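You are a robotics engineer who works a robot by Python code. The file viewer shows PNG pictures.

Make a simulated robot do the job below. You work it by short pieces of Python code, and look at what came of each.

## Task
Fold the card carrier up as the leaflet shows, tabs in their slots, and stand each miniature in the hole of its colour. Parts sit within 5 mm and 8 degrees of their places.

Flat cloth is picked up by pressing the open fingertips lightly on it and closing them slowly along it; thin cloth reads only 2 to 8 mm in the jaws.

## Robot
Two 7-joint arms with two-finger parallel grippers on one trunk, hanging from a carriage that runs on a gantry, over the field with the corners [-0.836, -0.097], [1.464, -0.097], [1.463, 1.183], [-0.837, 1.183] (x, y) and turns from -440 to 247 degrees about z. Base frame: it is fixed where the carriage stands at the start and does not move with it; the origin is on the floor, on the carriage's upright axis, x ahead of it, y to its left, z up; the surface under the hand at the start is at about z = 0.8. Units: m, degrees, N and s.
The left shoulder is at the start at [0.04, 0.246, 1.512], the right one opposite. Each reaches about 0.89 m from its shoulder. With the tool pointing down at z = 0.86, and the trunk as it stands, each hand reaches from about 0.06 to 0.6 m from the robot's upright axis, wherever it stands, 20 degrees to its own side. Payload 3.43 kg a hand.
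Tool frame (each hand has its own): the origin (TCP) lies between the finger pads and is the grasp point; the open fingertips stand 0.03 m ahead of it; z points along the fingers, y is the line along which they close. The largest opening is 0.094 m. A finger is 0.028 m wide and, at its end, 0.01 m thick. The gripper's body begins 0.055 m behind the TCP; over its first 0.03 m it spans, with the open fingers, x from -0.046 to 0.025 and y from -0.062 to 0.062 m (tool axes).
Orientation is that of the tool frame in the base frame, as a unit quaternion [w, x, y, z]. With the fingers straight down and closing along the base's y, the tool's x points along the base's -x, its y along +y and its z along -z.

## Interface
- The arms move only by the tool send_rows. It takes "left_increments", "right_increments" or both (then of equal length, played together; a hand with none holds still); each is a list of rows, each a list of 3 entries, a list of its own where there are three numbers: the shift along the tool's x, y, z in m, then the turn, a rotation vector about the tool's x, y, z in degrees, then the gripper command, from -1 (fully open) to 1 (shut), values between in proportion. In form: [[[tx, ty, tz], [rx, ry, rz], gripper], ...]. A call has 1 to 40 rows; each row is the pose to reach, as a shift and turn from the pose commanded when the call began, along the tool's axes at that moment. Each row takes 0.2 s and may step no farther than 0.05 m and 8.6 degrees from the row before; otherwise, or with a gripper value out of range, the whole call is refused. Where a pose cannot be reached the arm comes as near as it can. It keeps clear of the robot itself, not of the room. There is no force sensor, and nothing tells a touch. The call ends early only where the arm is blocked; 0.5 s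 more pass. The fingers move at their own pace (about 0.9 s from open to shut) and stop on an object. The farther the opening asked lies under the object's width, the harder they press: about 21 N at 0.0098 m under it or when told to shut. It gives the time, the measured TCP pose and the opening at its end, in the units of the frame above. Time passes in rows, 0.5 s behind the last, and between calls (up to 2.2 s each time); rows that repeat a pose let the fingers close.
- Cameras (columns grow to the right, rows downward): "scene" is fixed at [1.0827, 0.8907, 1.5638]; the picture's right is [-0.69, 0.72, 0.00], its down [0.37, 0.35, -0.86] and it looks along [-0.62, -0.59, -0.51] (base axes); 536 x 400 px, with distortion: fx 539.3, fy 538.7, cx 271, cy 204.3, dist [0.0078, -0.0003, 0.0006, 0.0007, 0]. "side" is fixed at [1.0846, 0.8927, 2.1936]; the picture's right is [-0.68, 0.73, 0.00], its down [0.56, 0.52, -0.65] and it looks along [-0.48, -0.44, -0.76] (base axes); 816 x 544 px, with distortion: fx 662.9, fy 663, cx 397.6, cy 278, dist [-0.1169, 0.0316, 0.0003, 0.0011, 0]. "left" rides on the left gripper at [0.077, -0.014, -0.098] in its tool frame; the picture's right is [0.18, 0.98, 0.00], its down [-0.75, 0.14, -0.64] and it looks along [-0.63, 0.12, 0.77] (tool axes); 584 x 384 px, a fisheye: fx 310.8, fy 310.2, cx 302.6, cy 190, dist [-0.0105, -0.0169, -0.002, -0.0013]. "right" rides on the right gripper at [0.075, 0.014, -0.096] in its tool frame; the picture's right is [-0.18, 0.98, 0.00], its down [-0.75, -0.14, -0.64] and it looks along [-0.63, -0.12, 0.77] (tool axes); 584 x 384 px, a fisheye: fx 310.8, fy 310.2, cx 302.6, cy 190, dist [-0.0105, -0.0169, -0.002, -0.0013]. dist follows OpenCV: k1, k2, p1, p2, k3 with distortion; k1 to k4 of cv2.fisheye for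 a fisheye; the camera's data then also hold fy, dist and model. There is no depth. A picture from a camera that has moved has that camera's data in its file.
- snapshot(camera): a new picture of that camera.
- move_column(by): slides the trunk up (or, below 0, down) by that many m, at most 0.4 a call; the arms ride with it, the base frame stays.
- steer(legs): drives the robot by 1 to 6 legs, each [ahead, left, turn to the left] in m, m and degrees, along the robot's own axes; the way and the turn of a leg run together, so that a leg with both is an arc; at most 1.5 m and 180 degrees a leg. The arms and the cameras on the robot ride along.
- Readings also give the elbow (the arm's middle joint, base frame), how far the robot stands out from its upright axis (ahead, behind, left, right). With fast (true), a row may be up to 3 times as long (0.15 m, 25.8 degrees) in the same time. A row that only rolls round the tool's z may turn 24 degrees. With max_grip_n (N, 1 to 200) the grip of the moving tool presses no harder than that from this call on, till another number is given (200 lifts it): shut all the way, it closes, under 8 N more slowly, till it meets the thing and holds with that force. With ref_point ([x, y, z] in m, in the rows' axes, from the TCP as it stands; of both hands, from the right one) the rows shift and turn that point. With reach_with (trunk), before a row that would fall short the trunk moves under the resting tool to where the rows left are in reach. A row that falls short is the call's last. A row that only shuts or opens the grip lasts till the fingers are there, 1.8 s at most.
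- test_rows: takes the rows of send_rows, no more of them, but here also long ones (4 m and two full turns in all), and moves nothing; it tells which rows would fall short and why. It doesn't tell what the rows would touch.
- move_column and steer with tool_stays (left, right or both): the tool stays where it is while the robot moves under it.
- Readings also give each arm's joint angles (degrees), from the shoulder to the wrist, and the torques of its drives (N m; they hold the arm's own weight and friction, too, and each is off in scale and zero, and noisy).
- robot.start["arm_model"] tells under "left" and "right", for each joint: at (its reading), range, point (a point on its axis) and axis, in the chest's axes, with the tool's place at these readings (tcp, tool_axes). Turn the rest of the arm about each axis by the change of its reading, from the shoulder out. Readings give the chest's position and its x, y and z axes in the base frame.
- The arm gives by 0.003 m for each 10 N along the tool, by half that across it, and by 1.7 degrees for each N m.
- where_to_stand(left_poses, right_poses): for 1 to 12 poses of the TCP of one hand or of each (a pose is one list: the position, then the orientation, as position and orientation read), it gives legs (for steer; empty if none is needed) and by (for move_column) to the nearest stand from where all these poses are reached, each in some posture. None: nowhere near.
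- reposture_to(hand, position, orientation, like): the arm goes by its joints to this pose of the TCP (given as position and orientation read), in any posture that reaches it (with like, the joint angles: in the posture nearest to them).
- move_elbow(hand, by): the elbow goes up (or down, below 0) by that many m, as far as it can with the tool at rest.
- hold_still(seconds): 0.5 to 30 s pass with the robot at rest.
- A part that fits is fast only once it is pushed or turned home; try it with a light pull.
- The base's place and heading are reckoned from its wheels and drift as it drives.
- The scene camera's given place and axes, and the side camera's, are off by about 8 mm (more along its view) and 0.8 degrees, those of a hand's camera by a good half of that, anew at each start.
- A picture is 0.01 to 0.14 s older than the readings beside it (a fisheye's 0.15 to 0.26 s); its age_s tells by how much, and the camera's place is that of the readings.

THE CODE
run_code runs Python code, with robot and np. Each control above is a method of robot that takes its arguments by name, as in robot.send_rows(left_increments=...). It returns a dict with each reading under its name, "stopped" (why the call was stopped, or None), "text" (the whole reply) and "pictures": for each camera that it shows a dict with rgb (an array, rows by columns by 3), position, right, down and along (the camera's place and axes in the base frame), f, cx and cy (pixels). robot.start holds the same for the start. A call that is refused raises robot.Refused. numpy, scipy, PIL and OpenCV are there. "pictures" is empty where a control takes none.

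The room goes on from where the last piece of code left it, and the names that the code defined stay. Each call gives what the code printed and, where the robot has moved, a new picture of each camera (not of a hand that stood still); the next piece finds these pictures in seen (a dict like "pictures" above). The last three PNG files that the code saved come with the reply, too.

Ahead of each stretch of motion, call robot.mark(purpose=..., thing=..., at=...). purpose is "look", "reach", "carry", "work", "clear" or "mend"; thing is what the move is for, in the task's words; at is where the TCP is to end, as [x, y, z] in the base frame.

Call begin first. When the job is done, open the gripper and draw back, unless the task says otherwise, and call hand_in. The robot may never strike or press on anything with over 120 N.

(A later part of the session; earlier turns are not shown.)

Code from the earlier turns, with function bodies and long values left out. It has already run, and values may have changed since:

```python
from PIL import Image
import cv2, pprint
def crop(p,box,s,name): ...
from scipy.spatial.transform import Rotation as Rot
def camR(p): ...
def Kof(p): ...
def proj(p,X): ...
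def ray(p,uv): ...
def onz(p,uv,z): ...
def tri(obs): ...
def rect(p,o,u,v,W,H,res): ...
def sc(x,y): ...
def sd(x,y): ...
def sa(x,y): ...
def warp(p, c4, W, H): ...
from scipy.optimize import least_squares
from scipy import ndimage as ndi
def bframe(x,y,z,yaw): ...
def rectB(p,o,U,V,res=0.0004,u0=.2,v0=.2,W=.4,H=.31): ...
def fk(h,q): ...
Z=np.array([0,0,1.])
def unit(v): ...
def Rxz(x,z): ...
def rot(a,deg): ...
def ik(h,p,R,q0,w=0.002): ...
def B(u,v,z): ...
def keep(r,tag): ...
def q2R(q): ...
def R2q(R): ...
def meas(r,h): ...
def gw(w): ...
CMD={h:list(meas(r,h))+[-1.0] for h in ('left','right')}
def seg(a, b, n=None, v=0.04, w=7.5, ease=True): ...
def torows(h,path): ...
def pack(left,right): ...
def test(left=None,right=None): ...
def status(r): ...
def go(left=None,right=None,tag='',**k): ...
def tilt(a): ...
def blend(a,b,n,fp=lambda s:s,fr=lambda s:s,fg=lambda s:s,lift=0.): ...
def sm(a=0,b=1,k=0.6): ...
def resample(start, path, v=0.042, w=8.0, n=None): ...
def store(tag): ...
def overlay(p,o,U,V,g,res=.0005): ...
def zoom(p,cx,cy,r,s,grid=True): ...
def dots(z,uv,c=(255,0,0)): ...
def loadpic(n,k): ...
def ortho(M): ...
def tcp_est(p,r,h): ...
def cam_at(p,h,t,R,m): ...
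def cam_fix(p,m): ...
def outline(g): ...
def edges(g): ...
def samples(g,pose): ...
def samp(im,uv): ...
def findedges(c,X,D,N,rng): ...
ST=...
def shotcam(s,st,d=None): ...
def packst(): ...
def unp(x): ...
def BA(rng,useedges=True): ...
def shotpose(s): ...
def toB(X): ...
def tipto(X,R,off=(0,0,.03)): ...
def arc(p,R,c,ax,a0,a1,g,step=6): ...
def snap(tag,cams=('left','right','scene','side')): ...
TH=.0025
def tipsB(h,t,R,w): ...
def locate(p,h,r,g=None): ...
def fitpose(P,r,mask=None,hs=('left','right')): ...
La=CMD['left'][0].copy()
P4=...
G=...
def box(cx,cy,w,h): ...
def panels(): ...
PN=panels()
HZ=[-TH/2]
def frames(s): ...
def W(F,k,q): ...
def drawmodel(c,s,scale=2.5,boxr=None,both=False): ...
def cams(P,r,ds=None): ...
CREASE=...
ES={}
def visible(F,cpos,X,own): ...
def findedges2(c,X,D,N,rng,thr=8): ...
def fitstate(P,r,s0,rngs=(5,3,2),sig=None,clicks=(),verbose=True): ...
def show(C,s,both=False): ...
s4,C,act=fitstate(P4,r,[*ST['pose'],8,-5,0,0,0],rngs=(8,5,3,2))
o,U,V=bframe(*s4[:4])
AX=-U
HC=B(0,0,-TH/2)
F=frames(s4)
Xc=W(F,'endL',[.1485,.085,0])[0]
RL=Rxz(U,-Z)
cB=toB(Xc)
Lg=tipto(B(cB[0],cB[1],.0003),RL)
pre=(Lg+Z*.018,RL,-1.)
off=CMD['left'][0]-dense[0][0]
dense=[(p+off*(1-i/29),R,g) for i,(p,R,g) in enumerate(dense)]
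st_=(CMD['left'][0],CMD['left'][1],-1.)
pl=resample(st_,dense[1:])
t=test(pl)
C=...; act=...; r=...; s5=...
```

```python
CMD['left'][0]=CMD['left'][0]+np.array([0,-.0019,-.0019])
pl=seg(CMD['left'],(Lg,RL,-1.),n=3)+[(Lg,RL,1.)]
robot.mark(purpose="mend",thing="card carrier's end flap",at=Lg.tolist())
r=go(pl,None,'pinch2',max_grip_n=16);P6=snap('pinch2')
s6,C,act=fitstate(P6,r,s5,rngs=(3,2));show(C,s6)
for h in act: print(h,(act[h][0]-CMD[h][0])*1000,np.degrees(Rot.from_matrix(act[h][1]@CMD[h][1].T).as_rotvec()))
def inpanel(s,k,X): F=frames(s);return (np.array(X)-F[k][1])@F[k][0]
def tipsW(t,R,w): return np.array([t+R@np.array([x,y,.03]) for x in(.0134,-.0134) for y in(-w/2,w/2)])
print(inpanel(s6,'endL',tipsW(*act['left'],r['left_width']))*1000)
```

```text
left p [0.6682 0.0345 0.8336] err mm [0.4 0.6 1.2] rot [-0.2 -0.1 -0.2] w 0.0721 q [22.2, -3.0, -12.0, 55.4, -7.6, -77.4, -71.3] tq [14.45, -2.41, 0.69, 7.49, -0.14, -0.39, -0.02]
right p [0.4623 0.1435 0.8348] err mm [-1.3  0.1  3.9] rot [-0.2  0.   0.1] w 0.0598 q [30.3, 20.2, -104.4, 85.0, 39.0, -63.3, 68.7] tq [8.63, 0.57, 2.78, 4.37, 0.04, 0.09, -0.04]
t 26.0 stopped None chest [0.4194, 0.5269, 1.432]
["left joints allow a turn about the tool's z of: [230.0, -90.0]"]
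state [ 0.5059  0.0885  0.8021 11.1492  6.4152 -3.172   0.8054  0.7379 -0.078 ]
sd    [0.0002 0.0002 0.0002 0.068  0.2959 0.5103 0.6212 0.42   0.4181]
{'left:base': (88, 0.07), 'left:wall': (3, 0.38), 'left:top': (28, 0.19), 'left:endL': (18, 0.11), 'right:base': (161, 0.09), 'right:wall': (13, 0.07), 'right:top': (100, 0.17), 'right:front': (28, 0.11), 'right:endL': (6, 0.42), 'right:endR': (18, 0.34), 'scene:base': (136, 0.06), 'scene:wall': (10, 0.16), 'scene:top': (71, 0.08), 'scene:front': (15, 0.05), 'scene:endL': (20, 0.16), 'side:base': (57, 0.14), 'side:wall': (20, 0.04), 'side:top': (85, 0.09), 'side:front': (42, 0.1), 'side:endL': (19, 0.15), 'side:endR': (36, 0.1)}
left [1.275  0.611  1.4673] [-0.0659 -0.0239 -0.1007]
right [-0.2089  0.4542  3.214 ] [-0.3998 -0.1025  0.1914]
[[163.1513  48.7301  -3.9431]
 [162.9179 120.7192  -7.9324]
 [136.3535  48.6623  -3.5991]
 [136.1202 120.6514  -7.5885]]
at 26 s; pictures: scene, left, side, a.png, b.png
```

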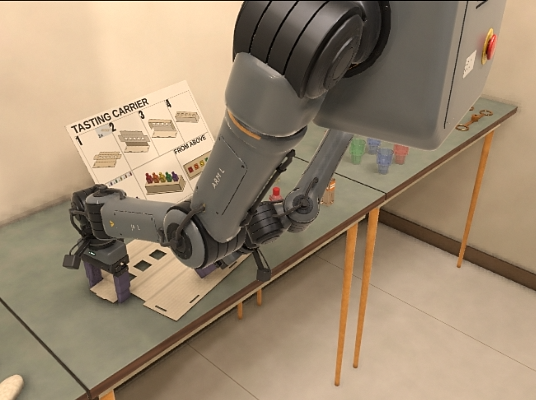

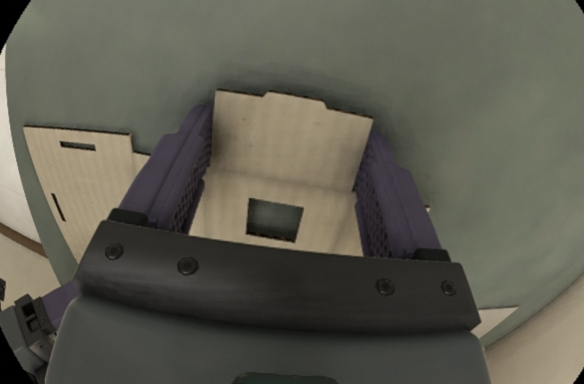

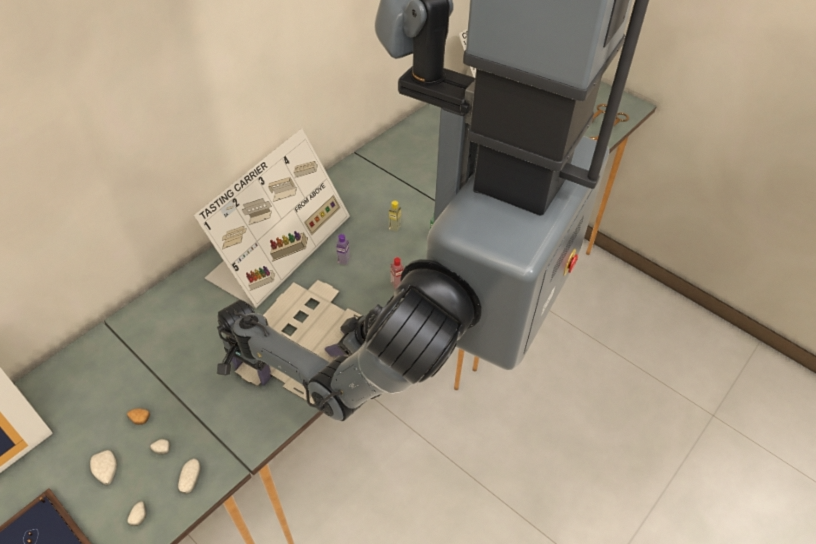

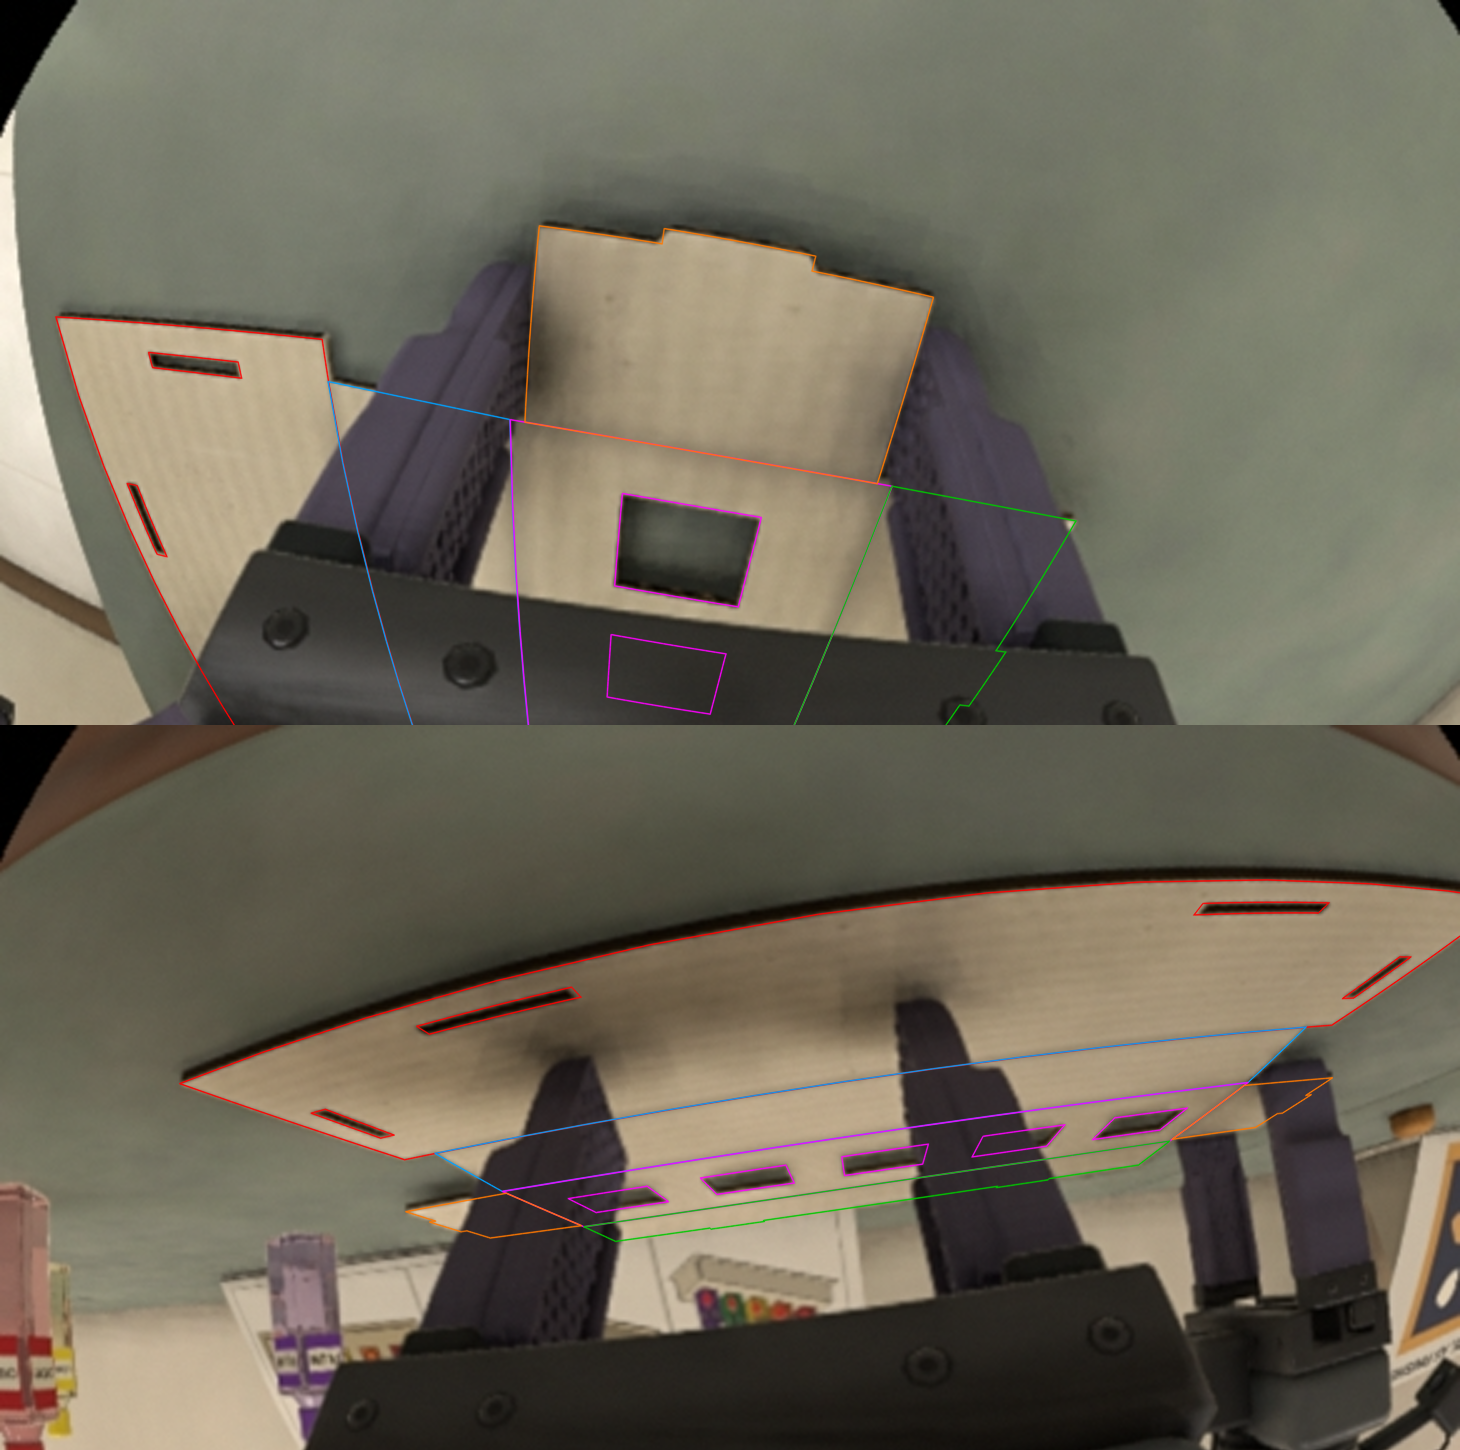

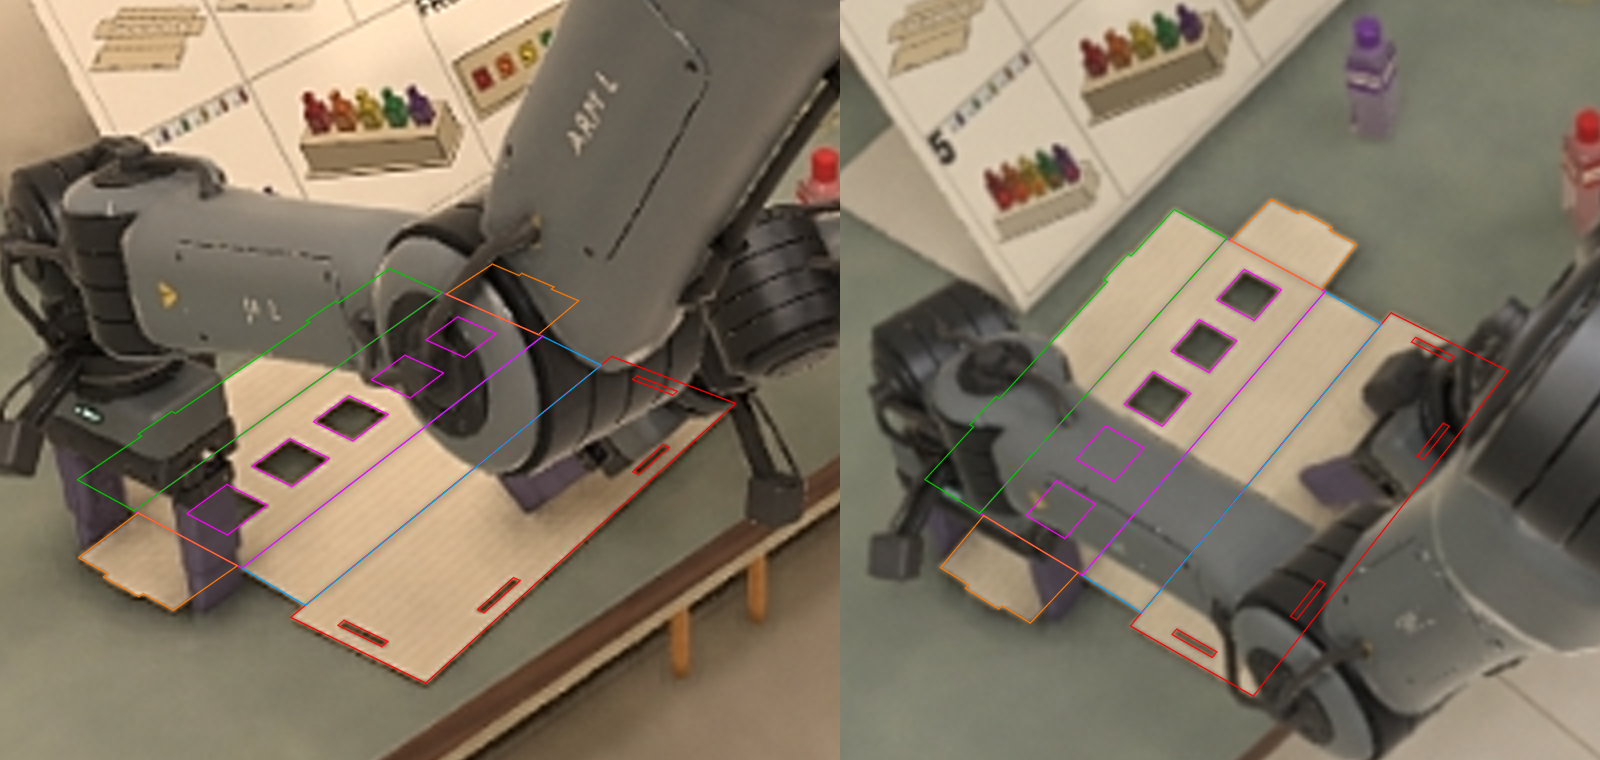

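```python
def carry(s0,k,t0,R0):
    M0,T0=frames(s0)[k]
    def f(s,g=1.):
        M,T=frames(s)[k];Q=M@M0.T;return (T+Q@(t0-T0),Q@R0,g)
    return f
def sw(s,**k):
    s=np.array(s,float).copy()
    for n,v in k.items(): s[dict(C1=4,C2=5,C3=6,CL=7,CR=8)[n]]=v
    return s
CMD['left'][0]=CMD['left'][0]+np.array([.0006,.0003,.0007])
hl=carry(s6,'top',act['left'][0],CMD['left'][1])
pl=[hl(sw(s6,C1=a,C2=-3)) for a in [8,11,15,19.5,24,28.5,33,37.5,42,46,49,50]]
robot.mark(purpose="work",thing="card carrier: raise the wall",at=pl[-1][0].tolist())
r=go(pl,None,'raise3');P7=snap('raise3')
s7,C,act=fitstate(P7,r,sw(s6,C1=50,C2=-3),rngs=(5,3,2));show(C,s7)
for h in act: print(h,(act[h][0]-CMD[h][0])*1000,np.degrees(Rot.from_matrix(act[h][1]@CMD[h][1].T).as_rotvec()))
print(inpanel(s7,'endL',tipsW(*act['left'],r['left_width']))*1000)
```

```text
left p [0.6602 0.0802 0.8826] err mm [ 0.   0.3 -0.5] rot [-0.1 -0.1  0.2] w 0.0721 q [-1.5, 16.2, -37.3, 91.7, 22.2, -43.9, -68.9] tq [8.48, -0.92, 1.35, 9.88, 0.05, 0.94, -0.22]
right p [0.4625 0.1437 0.8348] err mm [-1.1  0.3  3.9] rot [-0.2 -0.1  0.2] w 0.0598 q [30.3, 20.2, -104.3, 84.9, 38.9, -63.2, 68.8] tq [8.53, 0.35, 2.16, 4.17, 0.03, -0.09, 0.08]
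t 28.6 stopped None chest [0.4195, 0.5271, 1.4325]
["left joints allow a turn about the tool's z of: [230.0, -80.0]"]
state [ 0.5061  0.0885  0.8019 11.3226 49.7659 -2.7721  0.1727  0.7353 -0.7184]
sd    [0.0002 0.0002 0.0002 0.0663 0.4499 0.8158 1.3422 0.4023 0.695 ]
{'left:base': (72, 0.14), 'left:wall': (3, 0.55), 'left:top': (28, 0.22), 'left:endL': (19, 0.12), 'right:base': (161, 0.13), 'right:wall': (6, 0.07), 'right:top': (27, 0.45), 'right:endL': (8, 0.14), 'right:endR': (7, 0.14), 'scene:base': (75, 0.09), 'scene:wall': (14, 0.05), 'scene:top': (20, 0.11), 'scene:front': (60, 0.14), 'scene:endL': (16, 0.07), 'scene:endR': (36, 0.05), 'side:base': (65, 0.08), 'side:wall': (11, 0.06), 'side:top': (105, 0.11), 'side:front': (81, 0.05), 'side:endL': (19, 0.05), 'side:endR': (36, 0.05)}
left [ 0.1608  0.4284 -0.0239] [0.0496 0.0237 0.2122]
right [-0.204   0.208   3.0558] [-0.4231 -0.1623  0.2193]
[[162.9459  48.7444  -3.5927]
 [162.8846 120.7255  -7.7303]
 [136.148   48.7409  -3.2565]
 [136.0867 120.7221  -7.3942]]
at 29 s; pictures: scene, left, side, a.png, b.png
```

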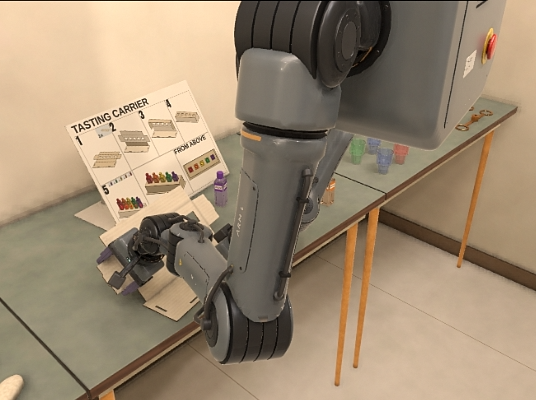

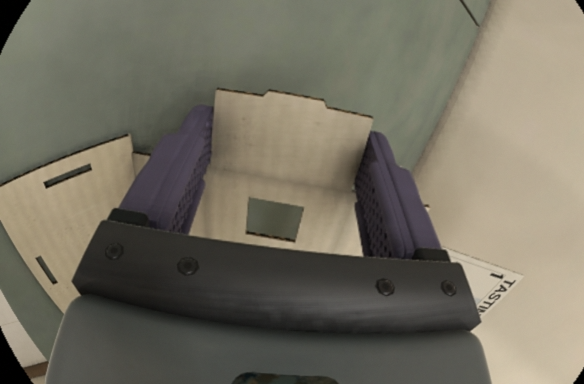

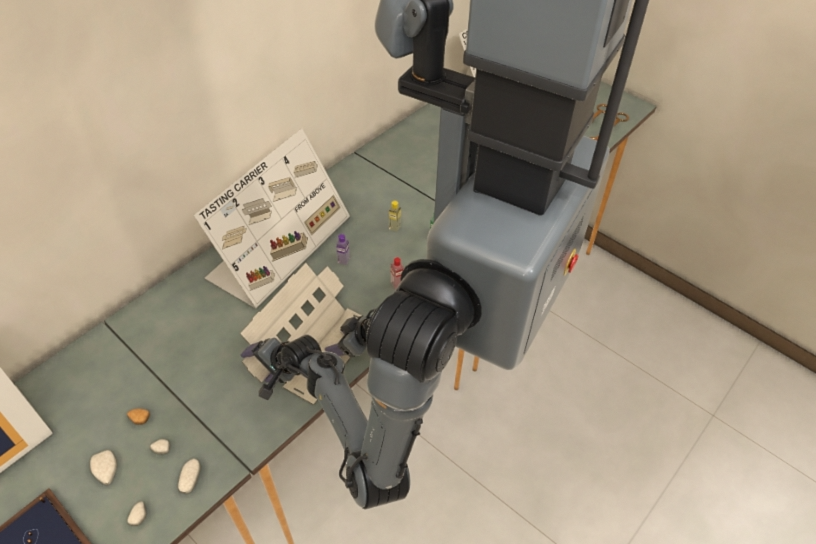

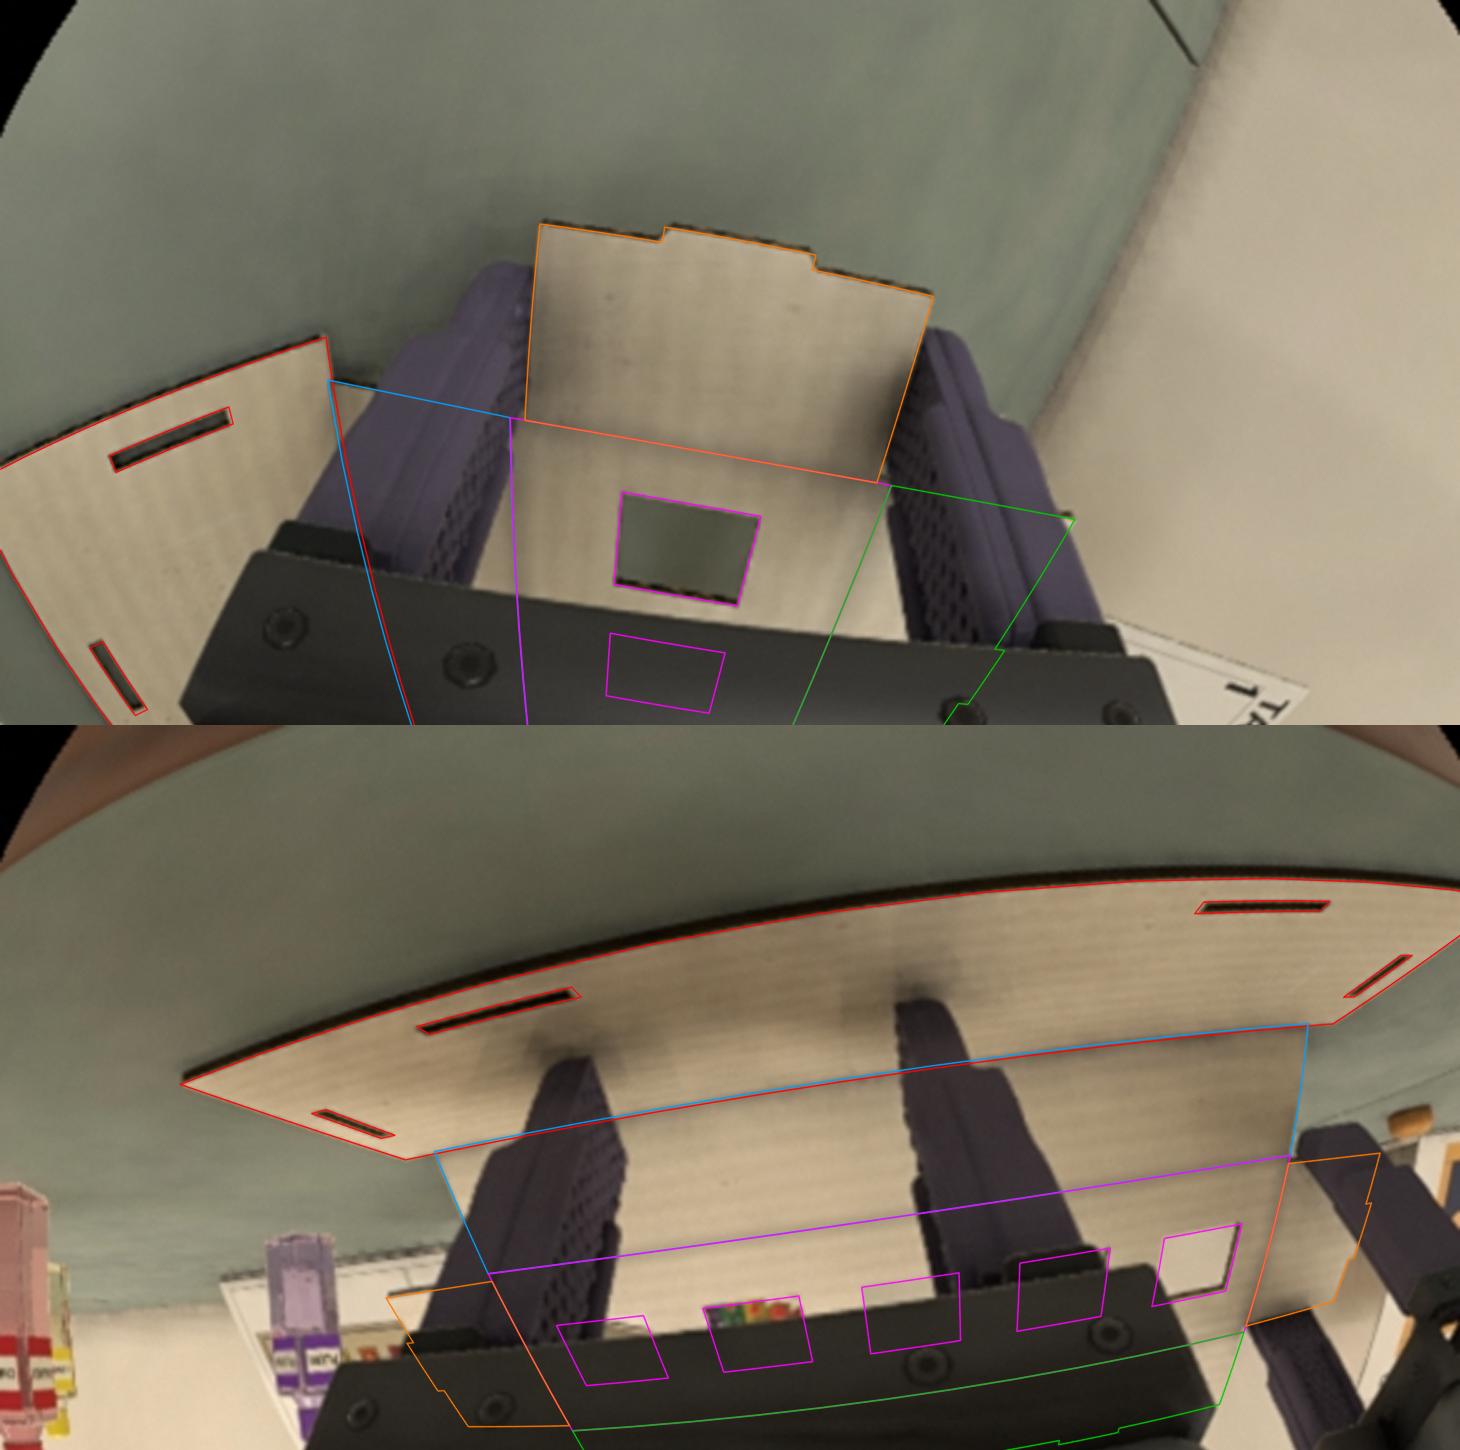

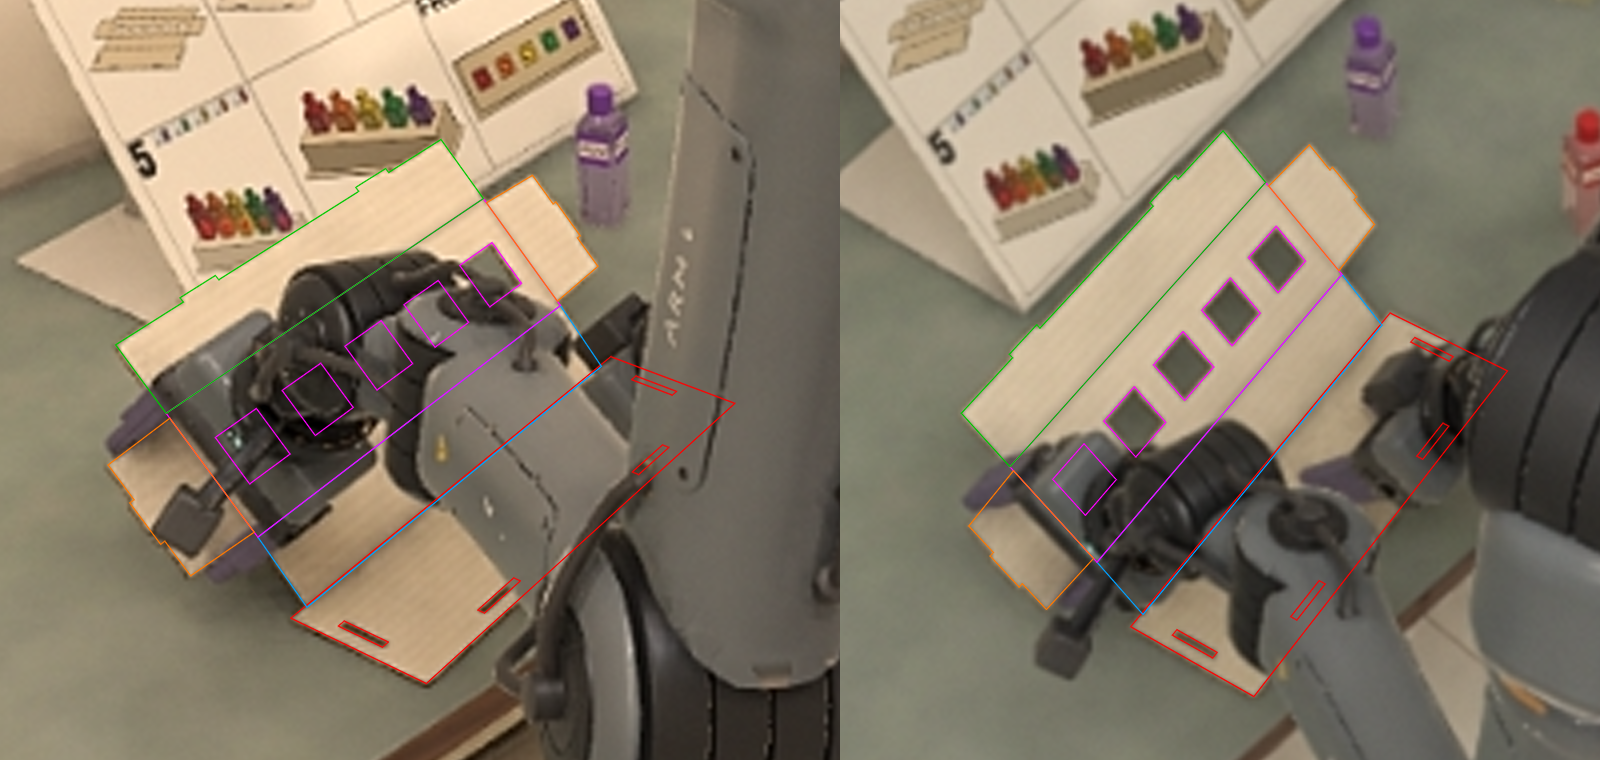

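```python
hl=carry(s7,'top',act['left'][0],CMD['left'][1])
angs=[52,55.5,59,62.5,66,69.5,73,76.5,80,83.5,87,90.5,94,97.5,101,104.5,108,110.5,112]
pl=[hl(sw(s7,C1=a,C2=-3-6*np.clip((a-95)/17,0,1))) for a in angs]
def bodypts(p,R): return np.array([p+R@np.array([x,y,z]) for x in(-.046,.025) for y in(-.062,.062) for z in(-.055,-.085)])
print(np.round(toB(bodypts(*pl[-1][:2]))*1000));print(np.round(inpanel(sw(s7,C1=112,C2=-9),'top',bodypts(*CMD['right'][:2]))*1000))
t=test(pl)
if 'short' not in t['text'] and toB(bodypts(*pl[-1][:2]))[:,2].min()>.002:
    robot.mark(purpose="work",thing="card carrier: raise the wall",at=pl[-1][0].tolist())
    r=go(pl,None,'raise4');P8=snap('raise4')
    s8,C,act=fitstate(P8,r,sw(s7,C1=112,C2=-9),rngs=(5,3,2));show(C,s8)
    for h in act: print(h,(act[h][0]-CMD[h][0])*1000,np.degrees(Rot.from_matrix(act[h][1]@CMD[h][1].T).as_rotvec()))
    print(inpanel(s8,'endL',tipsW(*act['left'],r['left_width']))*1000)
```

```text
[[ 104.  -96.    4.]
 [ 104. -125.   -1.]
 [ 103. -117.  126.]
 [ 103. -146.  121.]
 [ 175.  -96.    5.]
 [ 175. -126.   -1.]
 [ 174. -117.  127.]
 [ 174. -147.  122.]]
[[-93. 114.  32.]
 [-93. 141.  47.]
 [ 31. 114.  32.]
 [ 31. 141.  46.]
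 [-93.  80.  94.]
 [-93. 106. 109.]
 [ 31.  80.  94.]
 [ 31. 106. 108.]]
every row is in reach
at 29 s; pictures: scene, side
```

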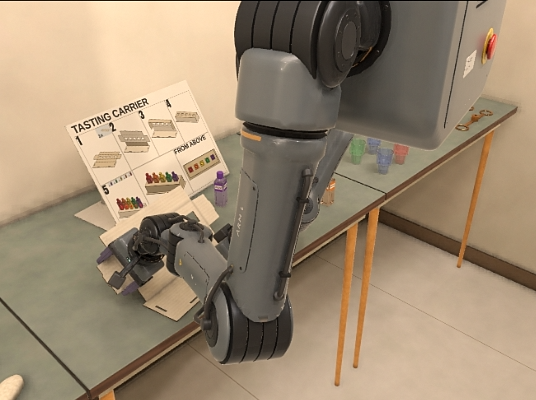

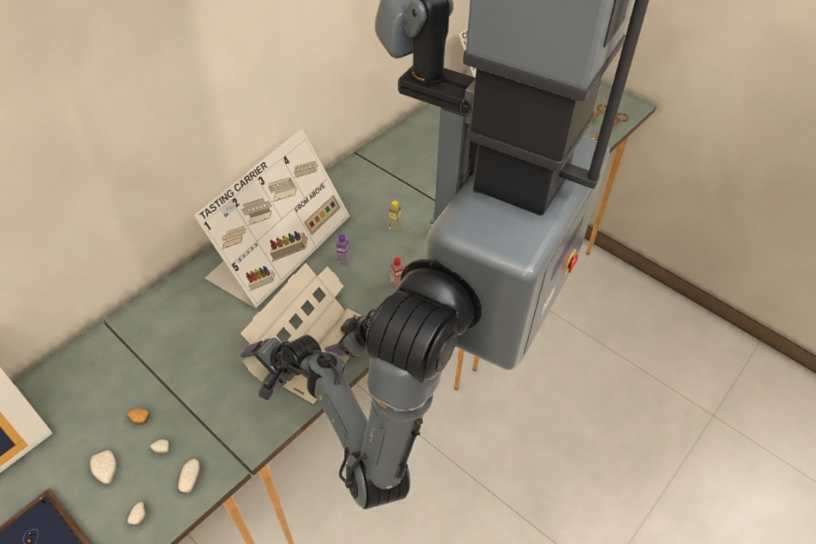

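```python
angs=[52,55.5,59,62.5,66,69.5,73,76.5,80,83.5,87,90.5,94,97.5,101,104.5,107.5,110,111]
pl=[hl(sw(s7,C1=a,C2=-3-7*np.clip((a-92)/19,0,1))) for a in angs]
print(np.round(toB(bodypts(*pl[-1][:2]))*1000)[:2])
robot.mark(purpose="work",thing="card carrier: raise the wall",at=pl[-1][0].tolist())
r=go(pl,None,'raise4');P8=snap('raise4')
s8,C,act=fitstate(P8,r,sw(s7,C1=111,C2=-10),rngs=(5,3,2));show(C,s8)
for h in act: print(h,(act[h][0]-CMD[h][0])*1000,np.degrees(Rot.from_matrix(act[h][1]@CMD[h][1].T).as_rotvec()))
print(inpanel(s8,'endL',tipsW(*act['left'],r['left_width']))*1000)
```

```text
[[ 104.  -96.    7.]
 [ 104. -126.    3.]]
left p [0.643  0.167  0.8811] err mm [-0.1  0.6  2.7] rot [-0.6 -0.1  0.3] w 0.0721 q [-9.4, 5.6, -42.8, 59.5, 56.7, 37.3, -57.9] tq [1.25, -1.75, -1.22, 3.81, 0.08, 0.13, -0.02]
right p [0.4625 0.144  0.8348] err mm [-1.1  0.6  3.9] rot [-0.1 -0.   0.2] w 0.06 q [30.3, 20.2, -104.3, 85.0, 38.9, -63.3, 68.8] tq [8.94, 0.52, 2.75, 3.24, 0.23, 0.0, 0.13]
t 32.8 stopped None chest [0.4195, 0.5269, 1.4325]
["left joints allow a turn about the tool's z of: [130.0, -190.0]"]
state [  0.5057   0.0894   0.8022  11.6382 109.4608  -7.0894  -0.7626   0.1138  -0.8129]
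sd    [0.0003 0.0003 0.0002 0.0829 0.4698 0.8074 0.8575 0.7717 1.24  ]
{'left:base': (34, 0.08), 'left:top': (11, 0.44), 'left:endL': (16, 0.13), 'right:base': (156, 0.1), 'right:top': (15, 0.2), 'scene:base': (57, 0.06), 'scene:wall': (1, 0.39), 'scene:top': (83, 0.18), 'scene:front': (55, 0.11), 'scene:endL': (6, 0.27), 'scene:endR': (16, 0.07), 'side:base': (44, 0.11), 'side:wall': (5, 0.2), 'side:top': (118, 0.16), 'side:front': (49, 0.22), 'side:endL': (2, 0.17), 'side:endR': (12, 0.07)}
left [-0.5469  1.1729  1.2099] [-0.5596 -0.2018  0.016 ]
right [-0.7158  0.8137  3.36  ] [-0.2971 -0.0921  0.2023]
[[163.0332  49.6743  -3.3629]
 [162.7556 121.5966  -8.415 ]
 [136.2346  49.5892  -3.1027]
 [135.957  121.5114  -8.1548]]
at 33 s; pictures: scene, left, side, a.png, b.png
```

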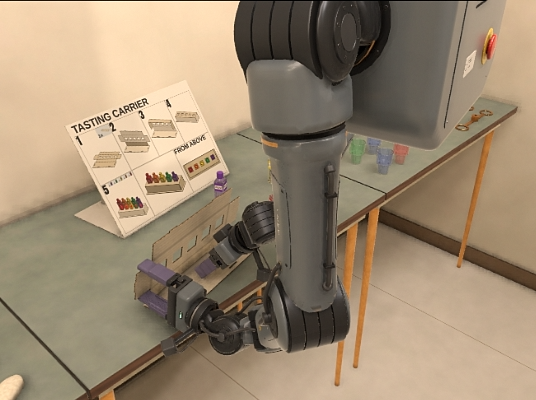

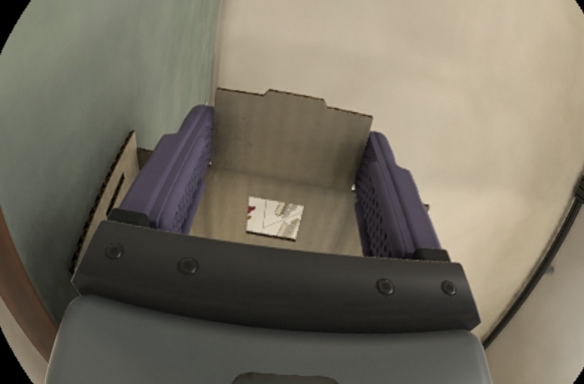

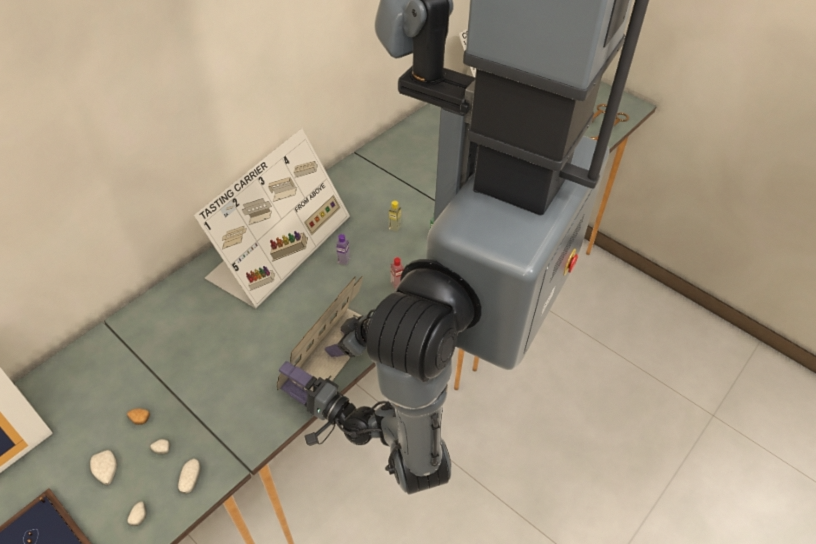

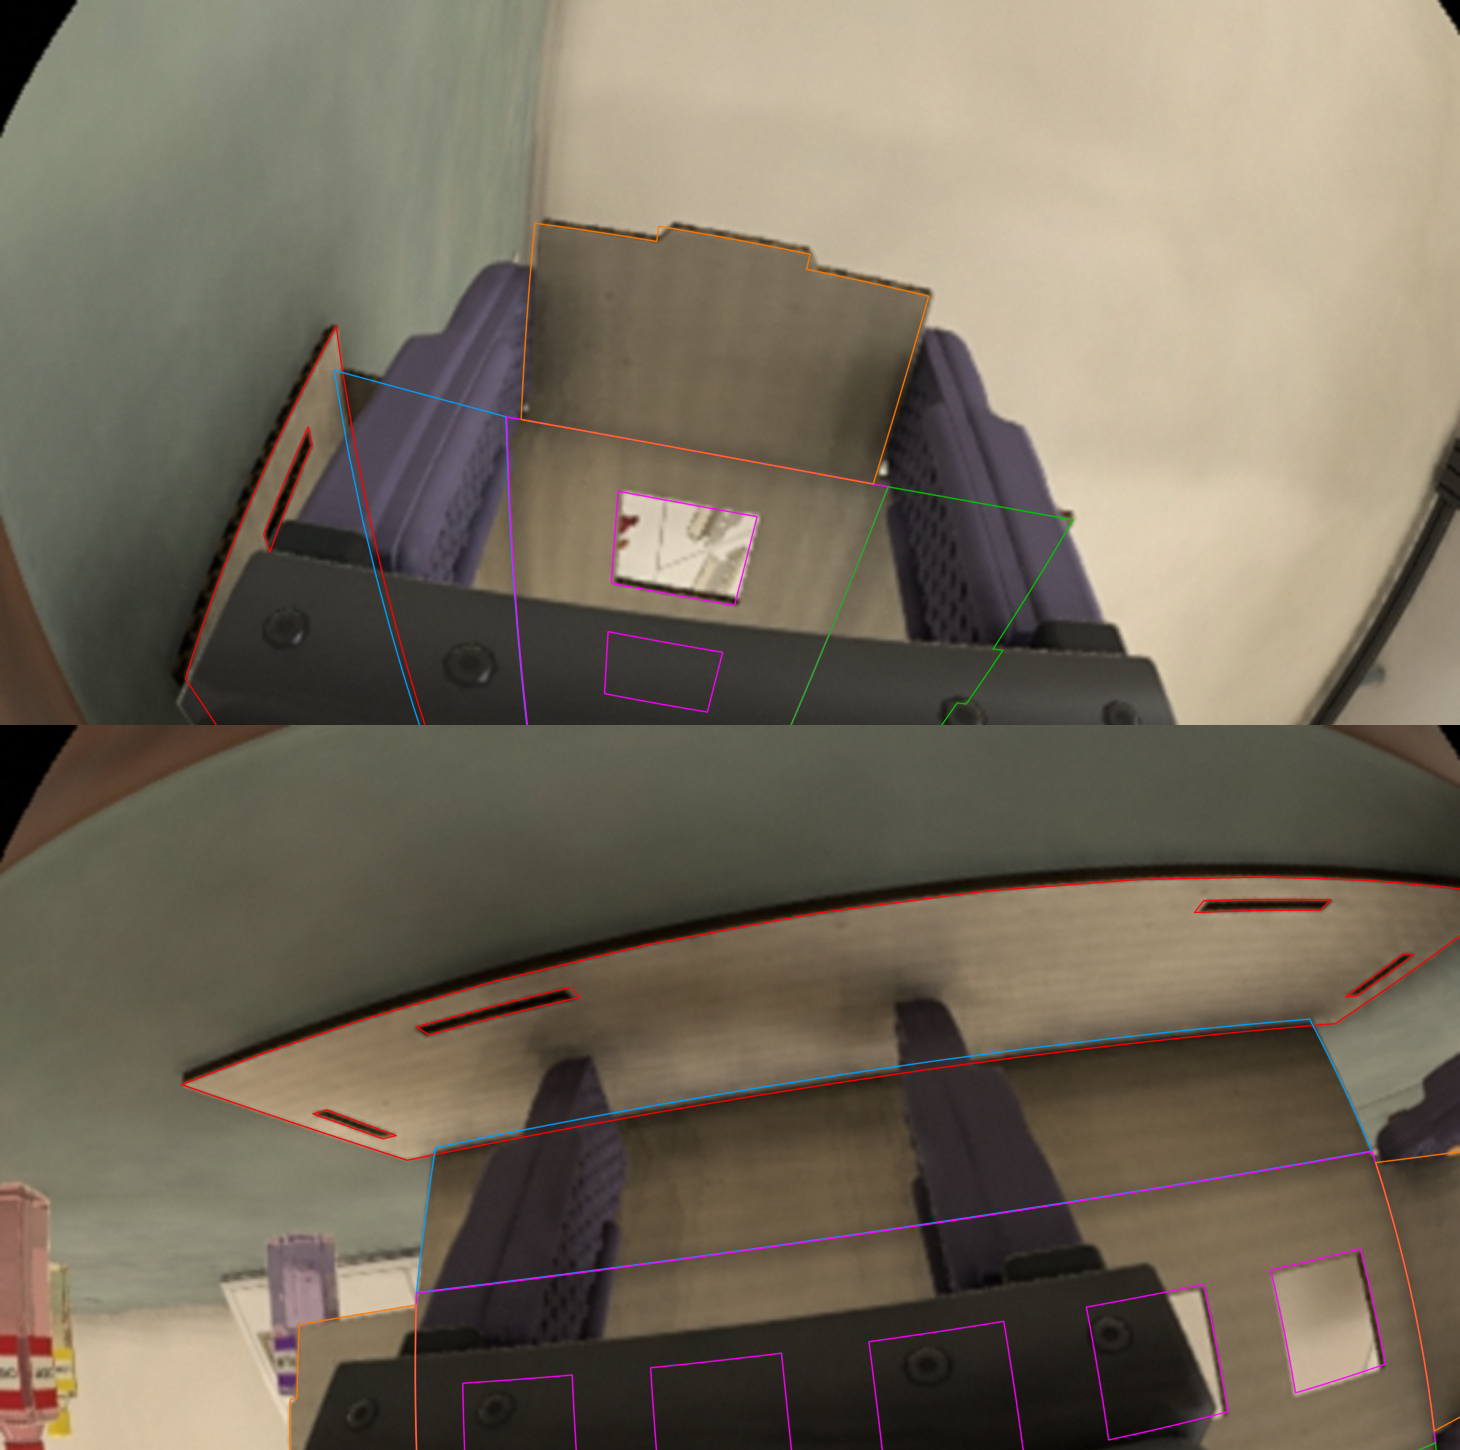

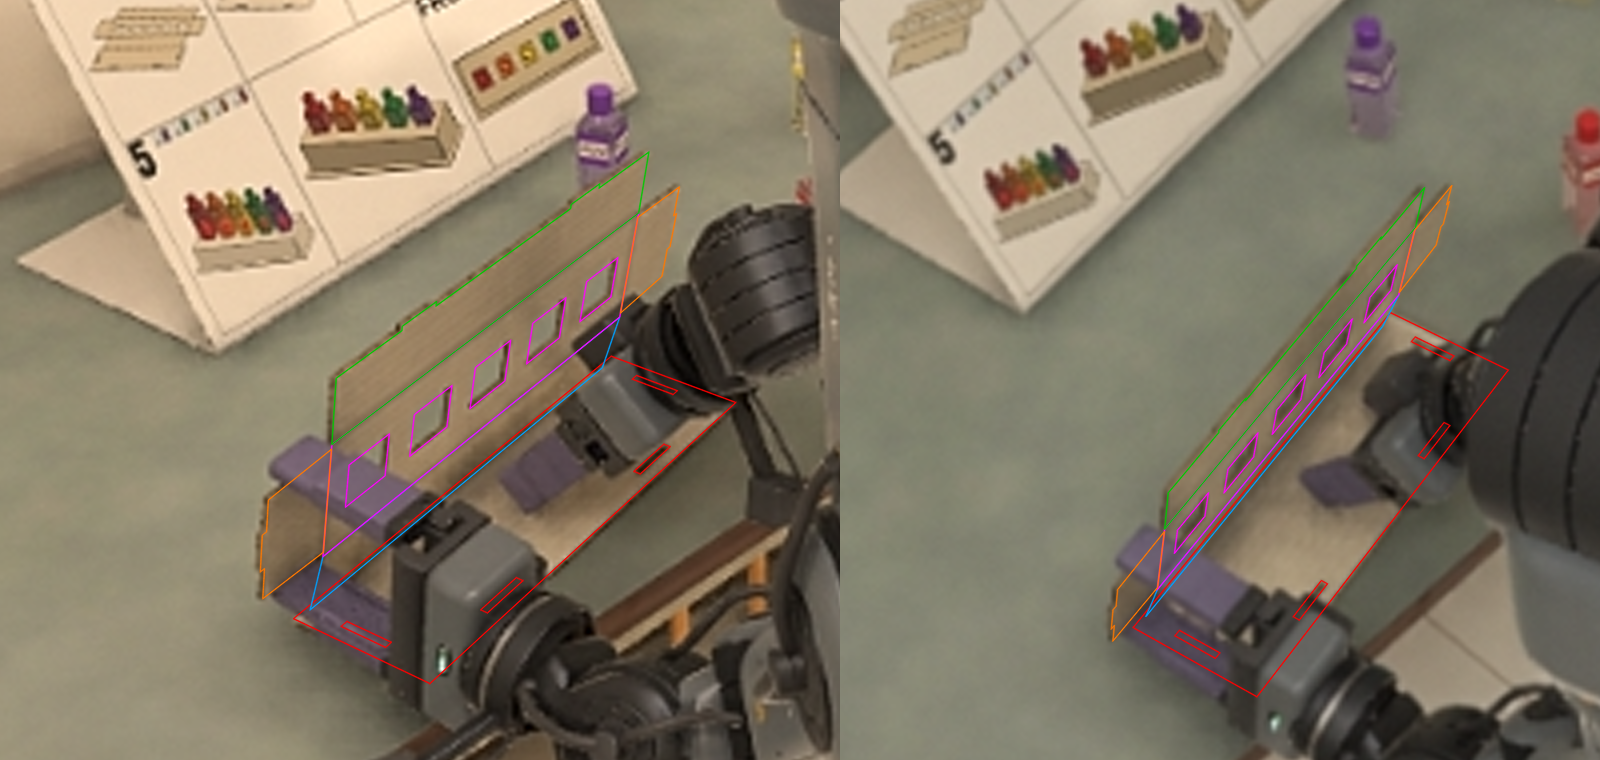

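```python
pl=[hl(sw(s7,C1=a,C2=b)) for a,b in [(108,-8.5),(103,-6),(98,-3.5),(94,-2),(92,-1)]]
p,R,_=pl[-1];pl+=[(p,R,-1.)]
pl+=seg(pl[-1],(p-R[:,2]*.035+Z*.01+U*.01,R,-1.),n=3)
robot.mark(purpose="clear",thing="card carrier's end flap",at=pl[-1][0].tolist())
r=go(pl,None,'rel1');P9=snap('rel1')
def finder(P,r,s,scale=2.5):
    C=cams(P,r);show(C,s);return C
C=finder(P9,r,sw(s8,C1=88,C2=0))
```

```text
left p [0.6502 0.1822 0.898 ] err mm [-0.1  0.4 -0. ] rot [ 0.1 -0.1  0.2] w 0.0943 q [-14.8, 16.0, -47.5, 80.0, 52.6, 18.4, -65.9] tq [2.87, -0.82, 0.77, 7.05, 0.93, 1.09, 0.01]
right p [0.4625 0.144  0.8348] err mm [-1.1  0.6  3.9] rot [-0.2 -0.1  0.2] w 0.06 q [30.3, 20.1, -104.4, 84.9, 38.9, -63.2, 68.8] tq [8.65, 0.27, 2.28, 4.41, 0.16, -0.2, -0.02]
t 35.4 stopped None chest [0.4194, 0.5272, 1.4325]
["left joints allow a turn about the tool's z of: [120.0, -210.0]"]
at 35 s; pictures: scene, left, side, a.png, b.png
```

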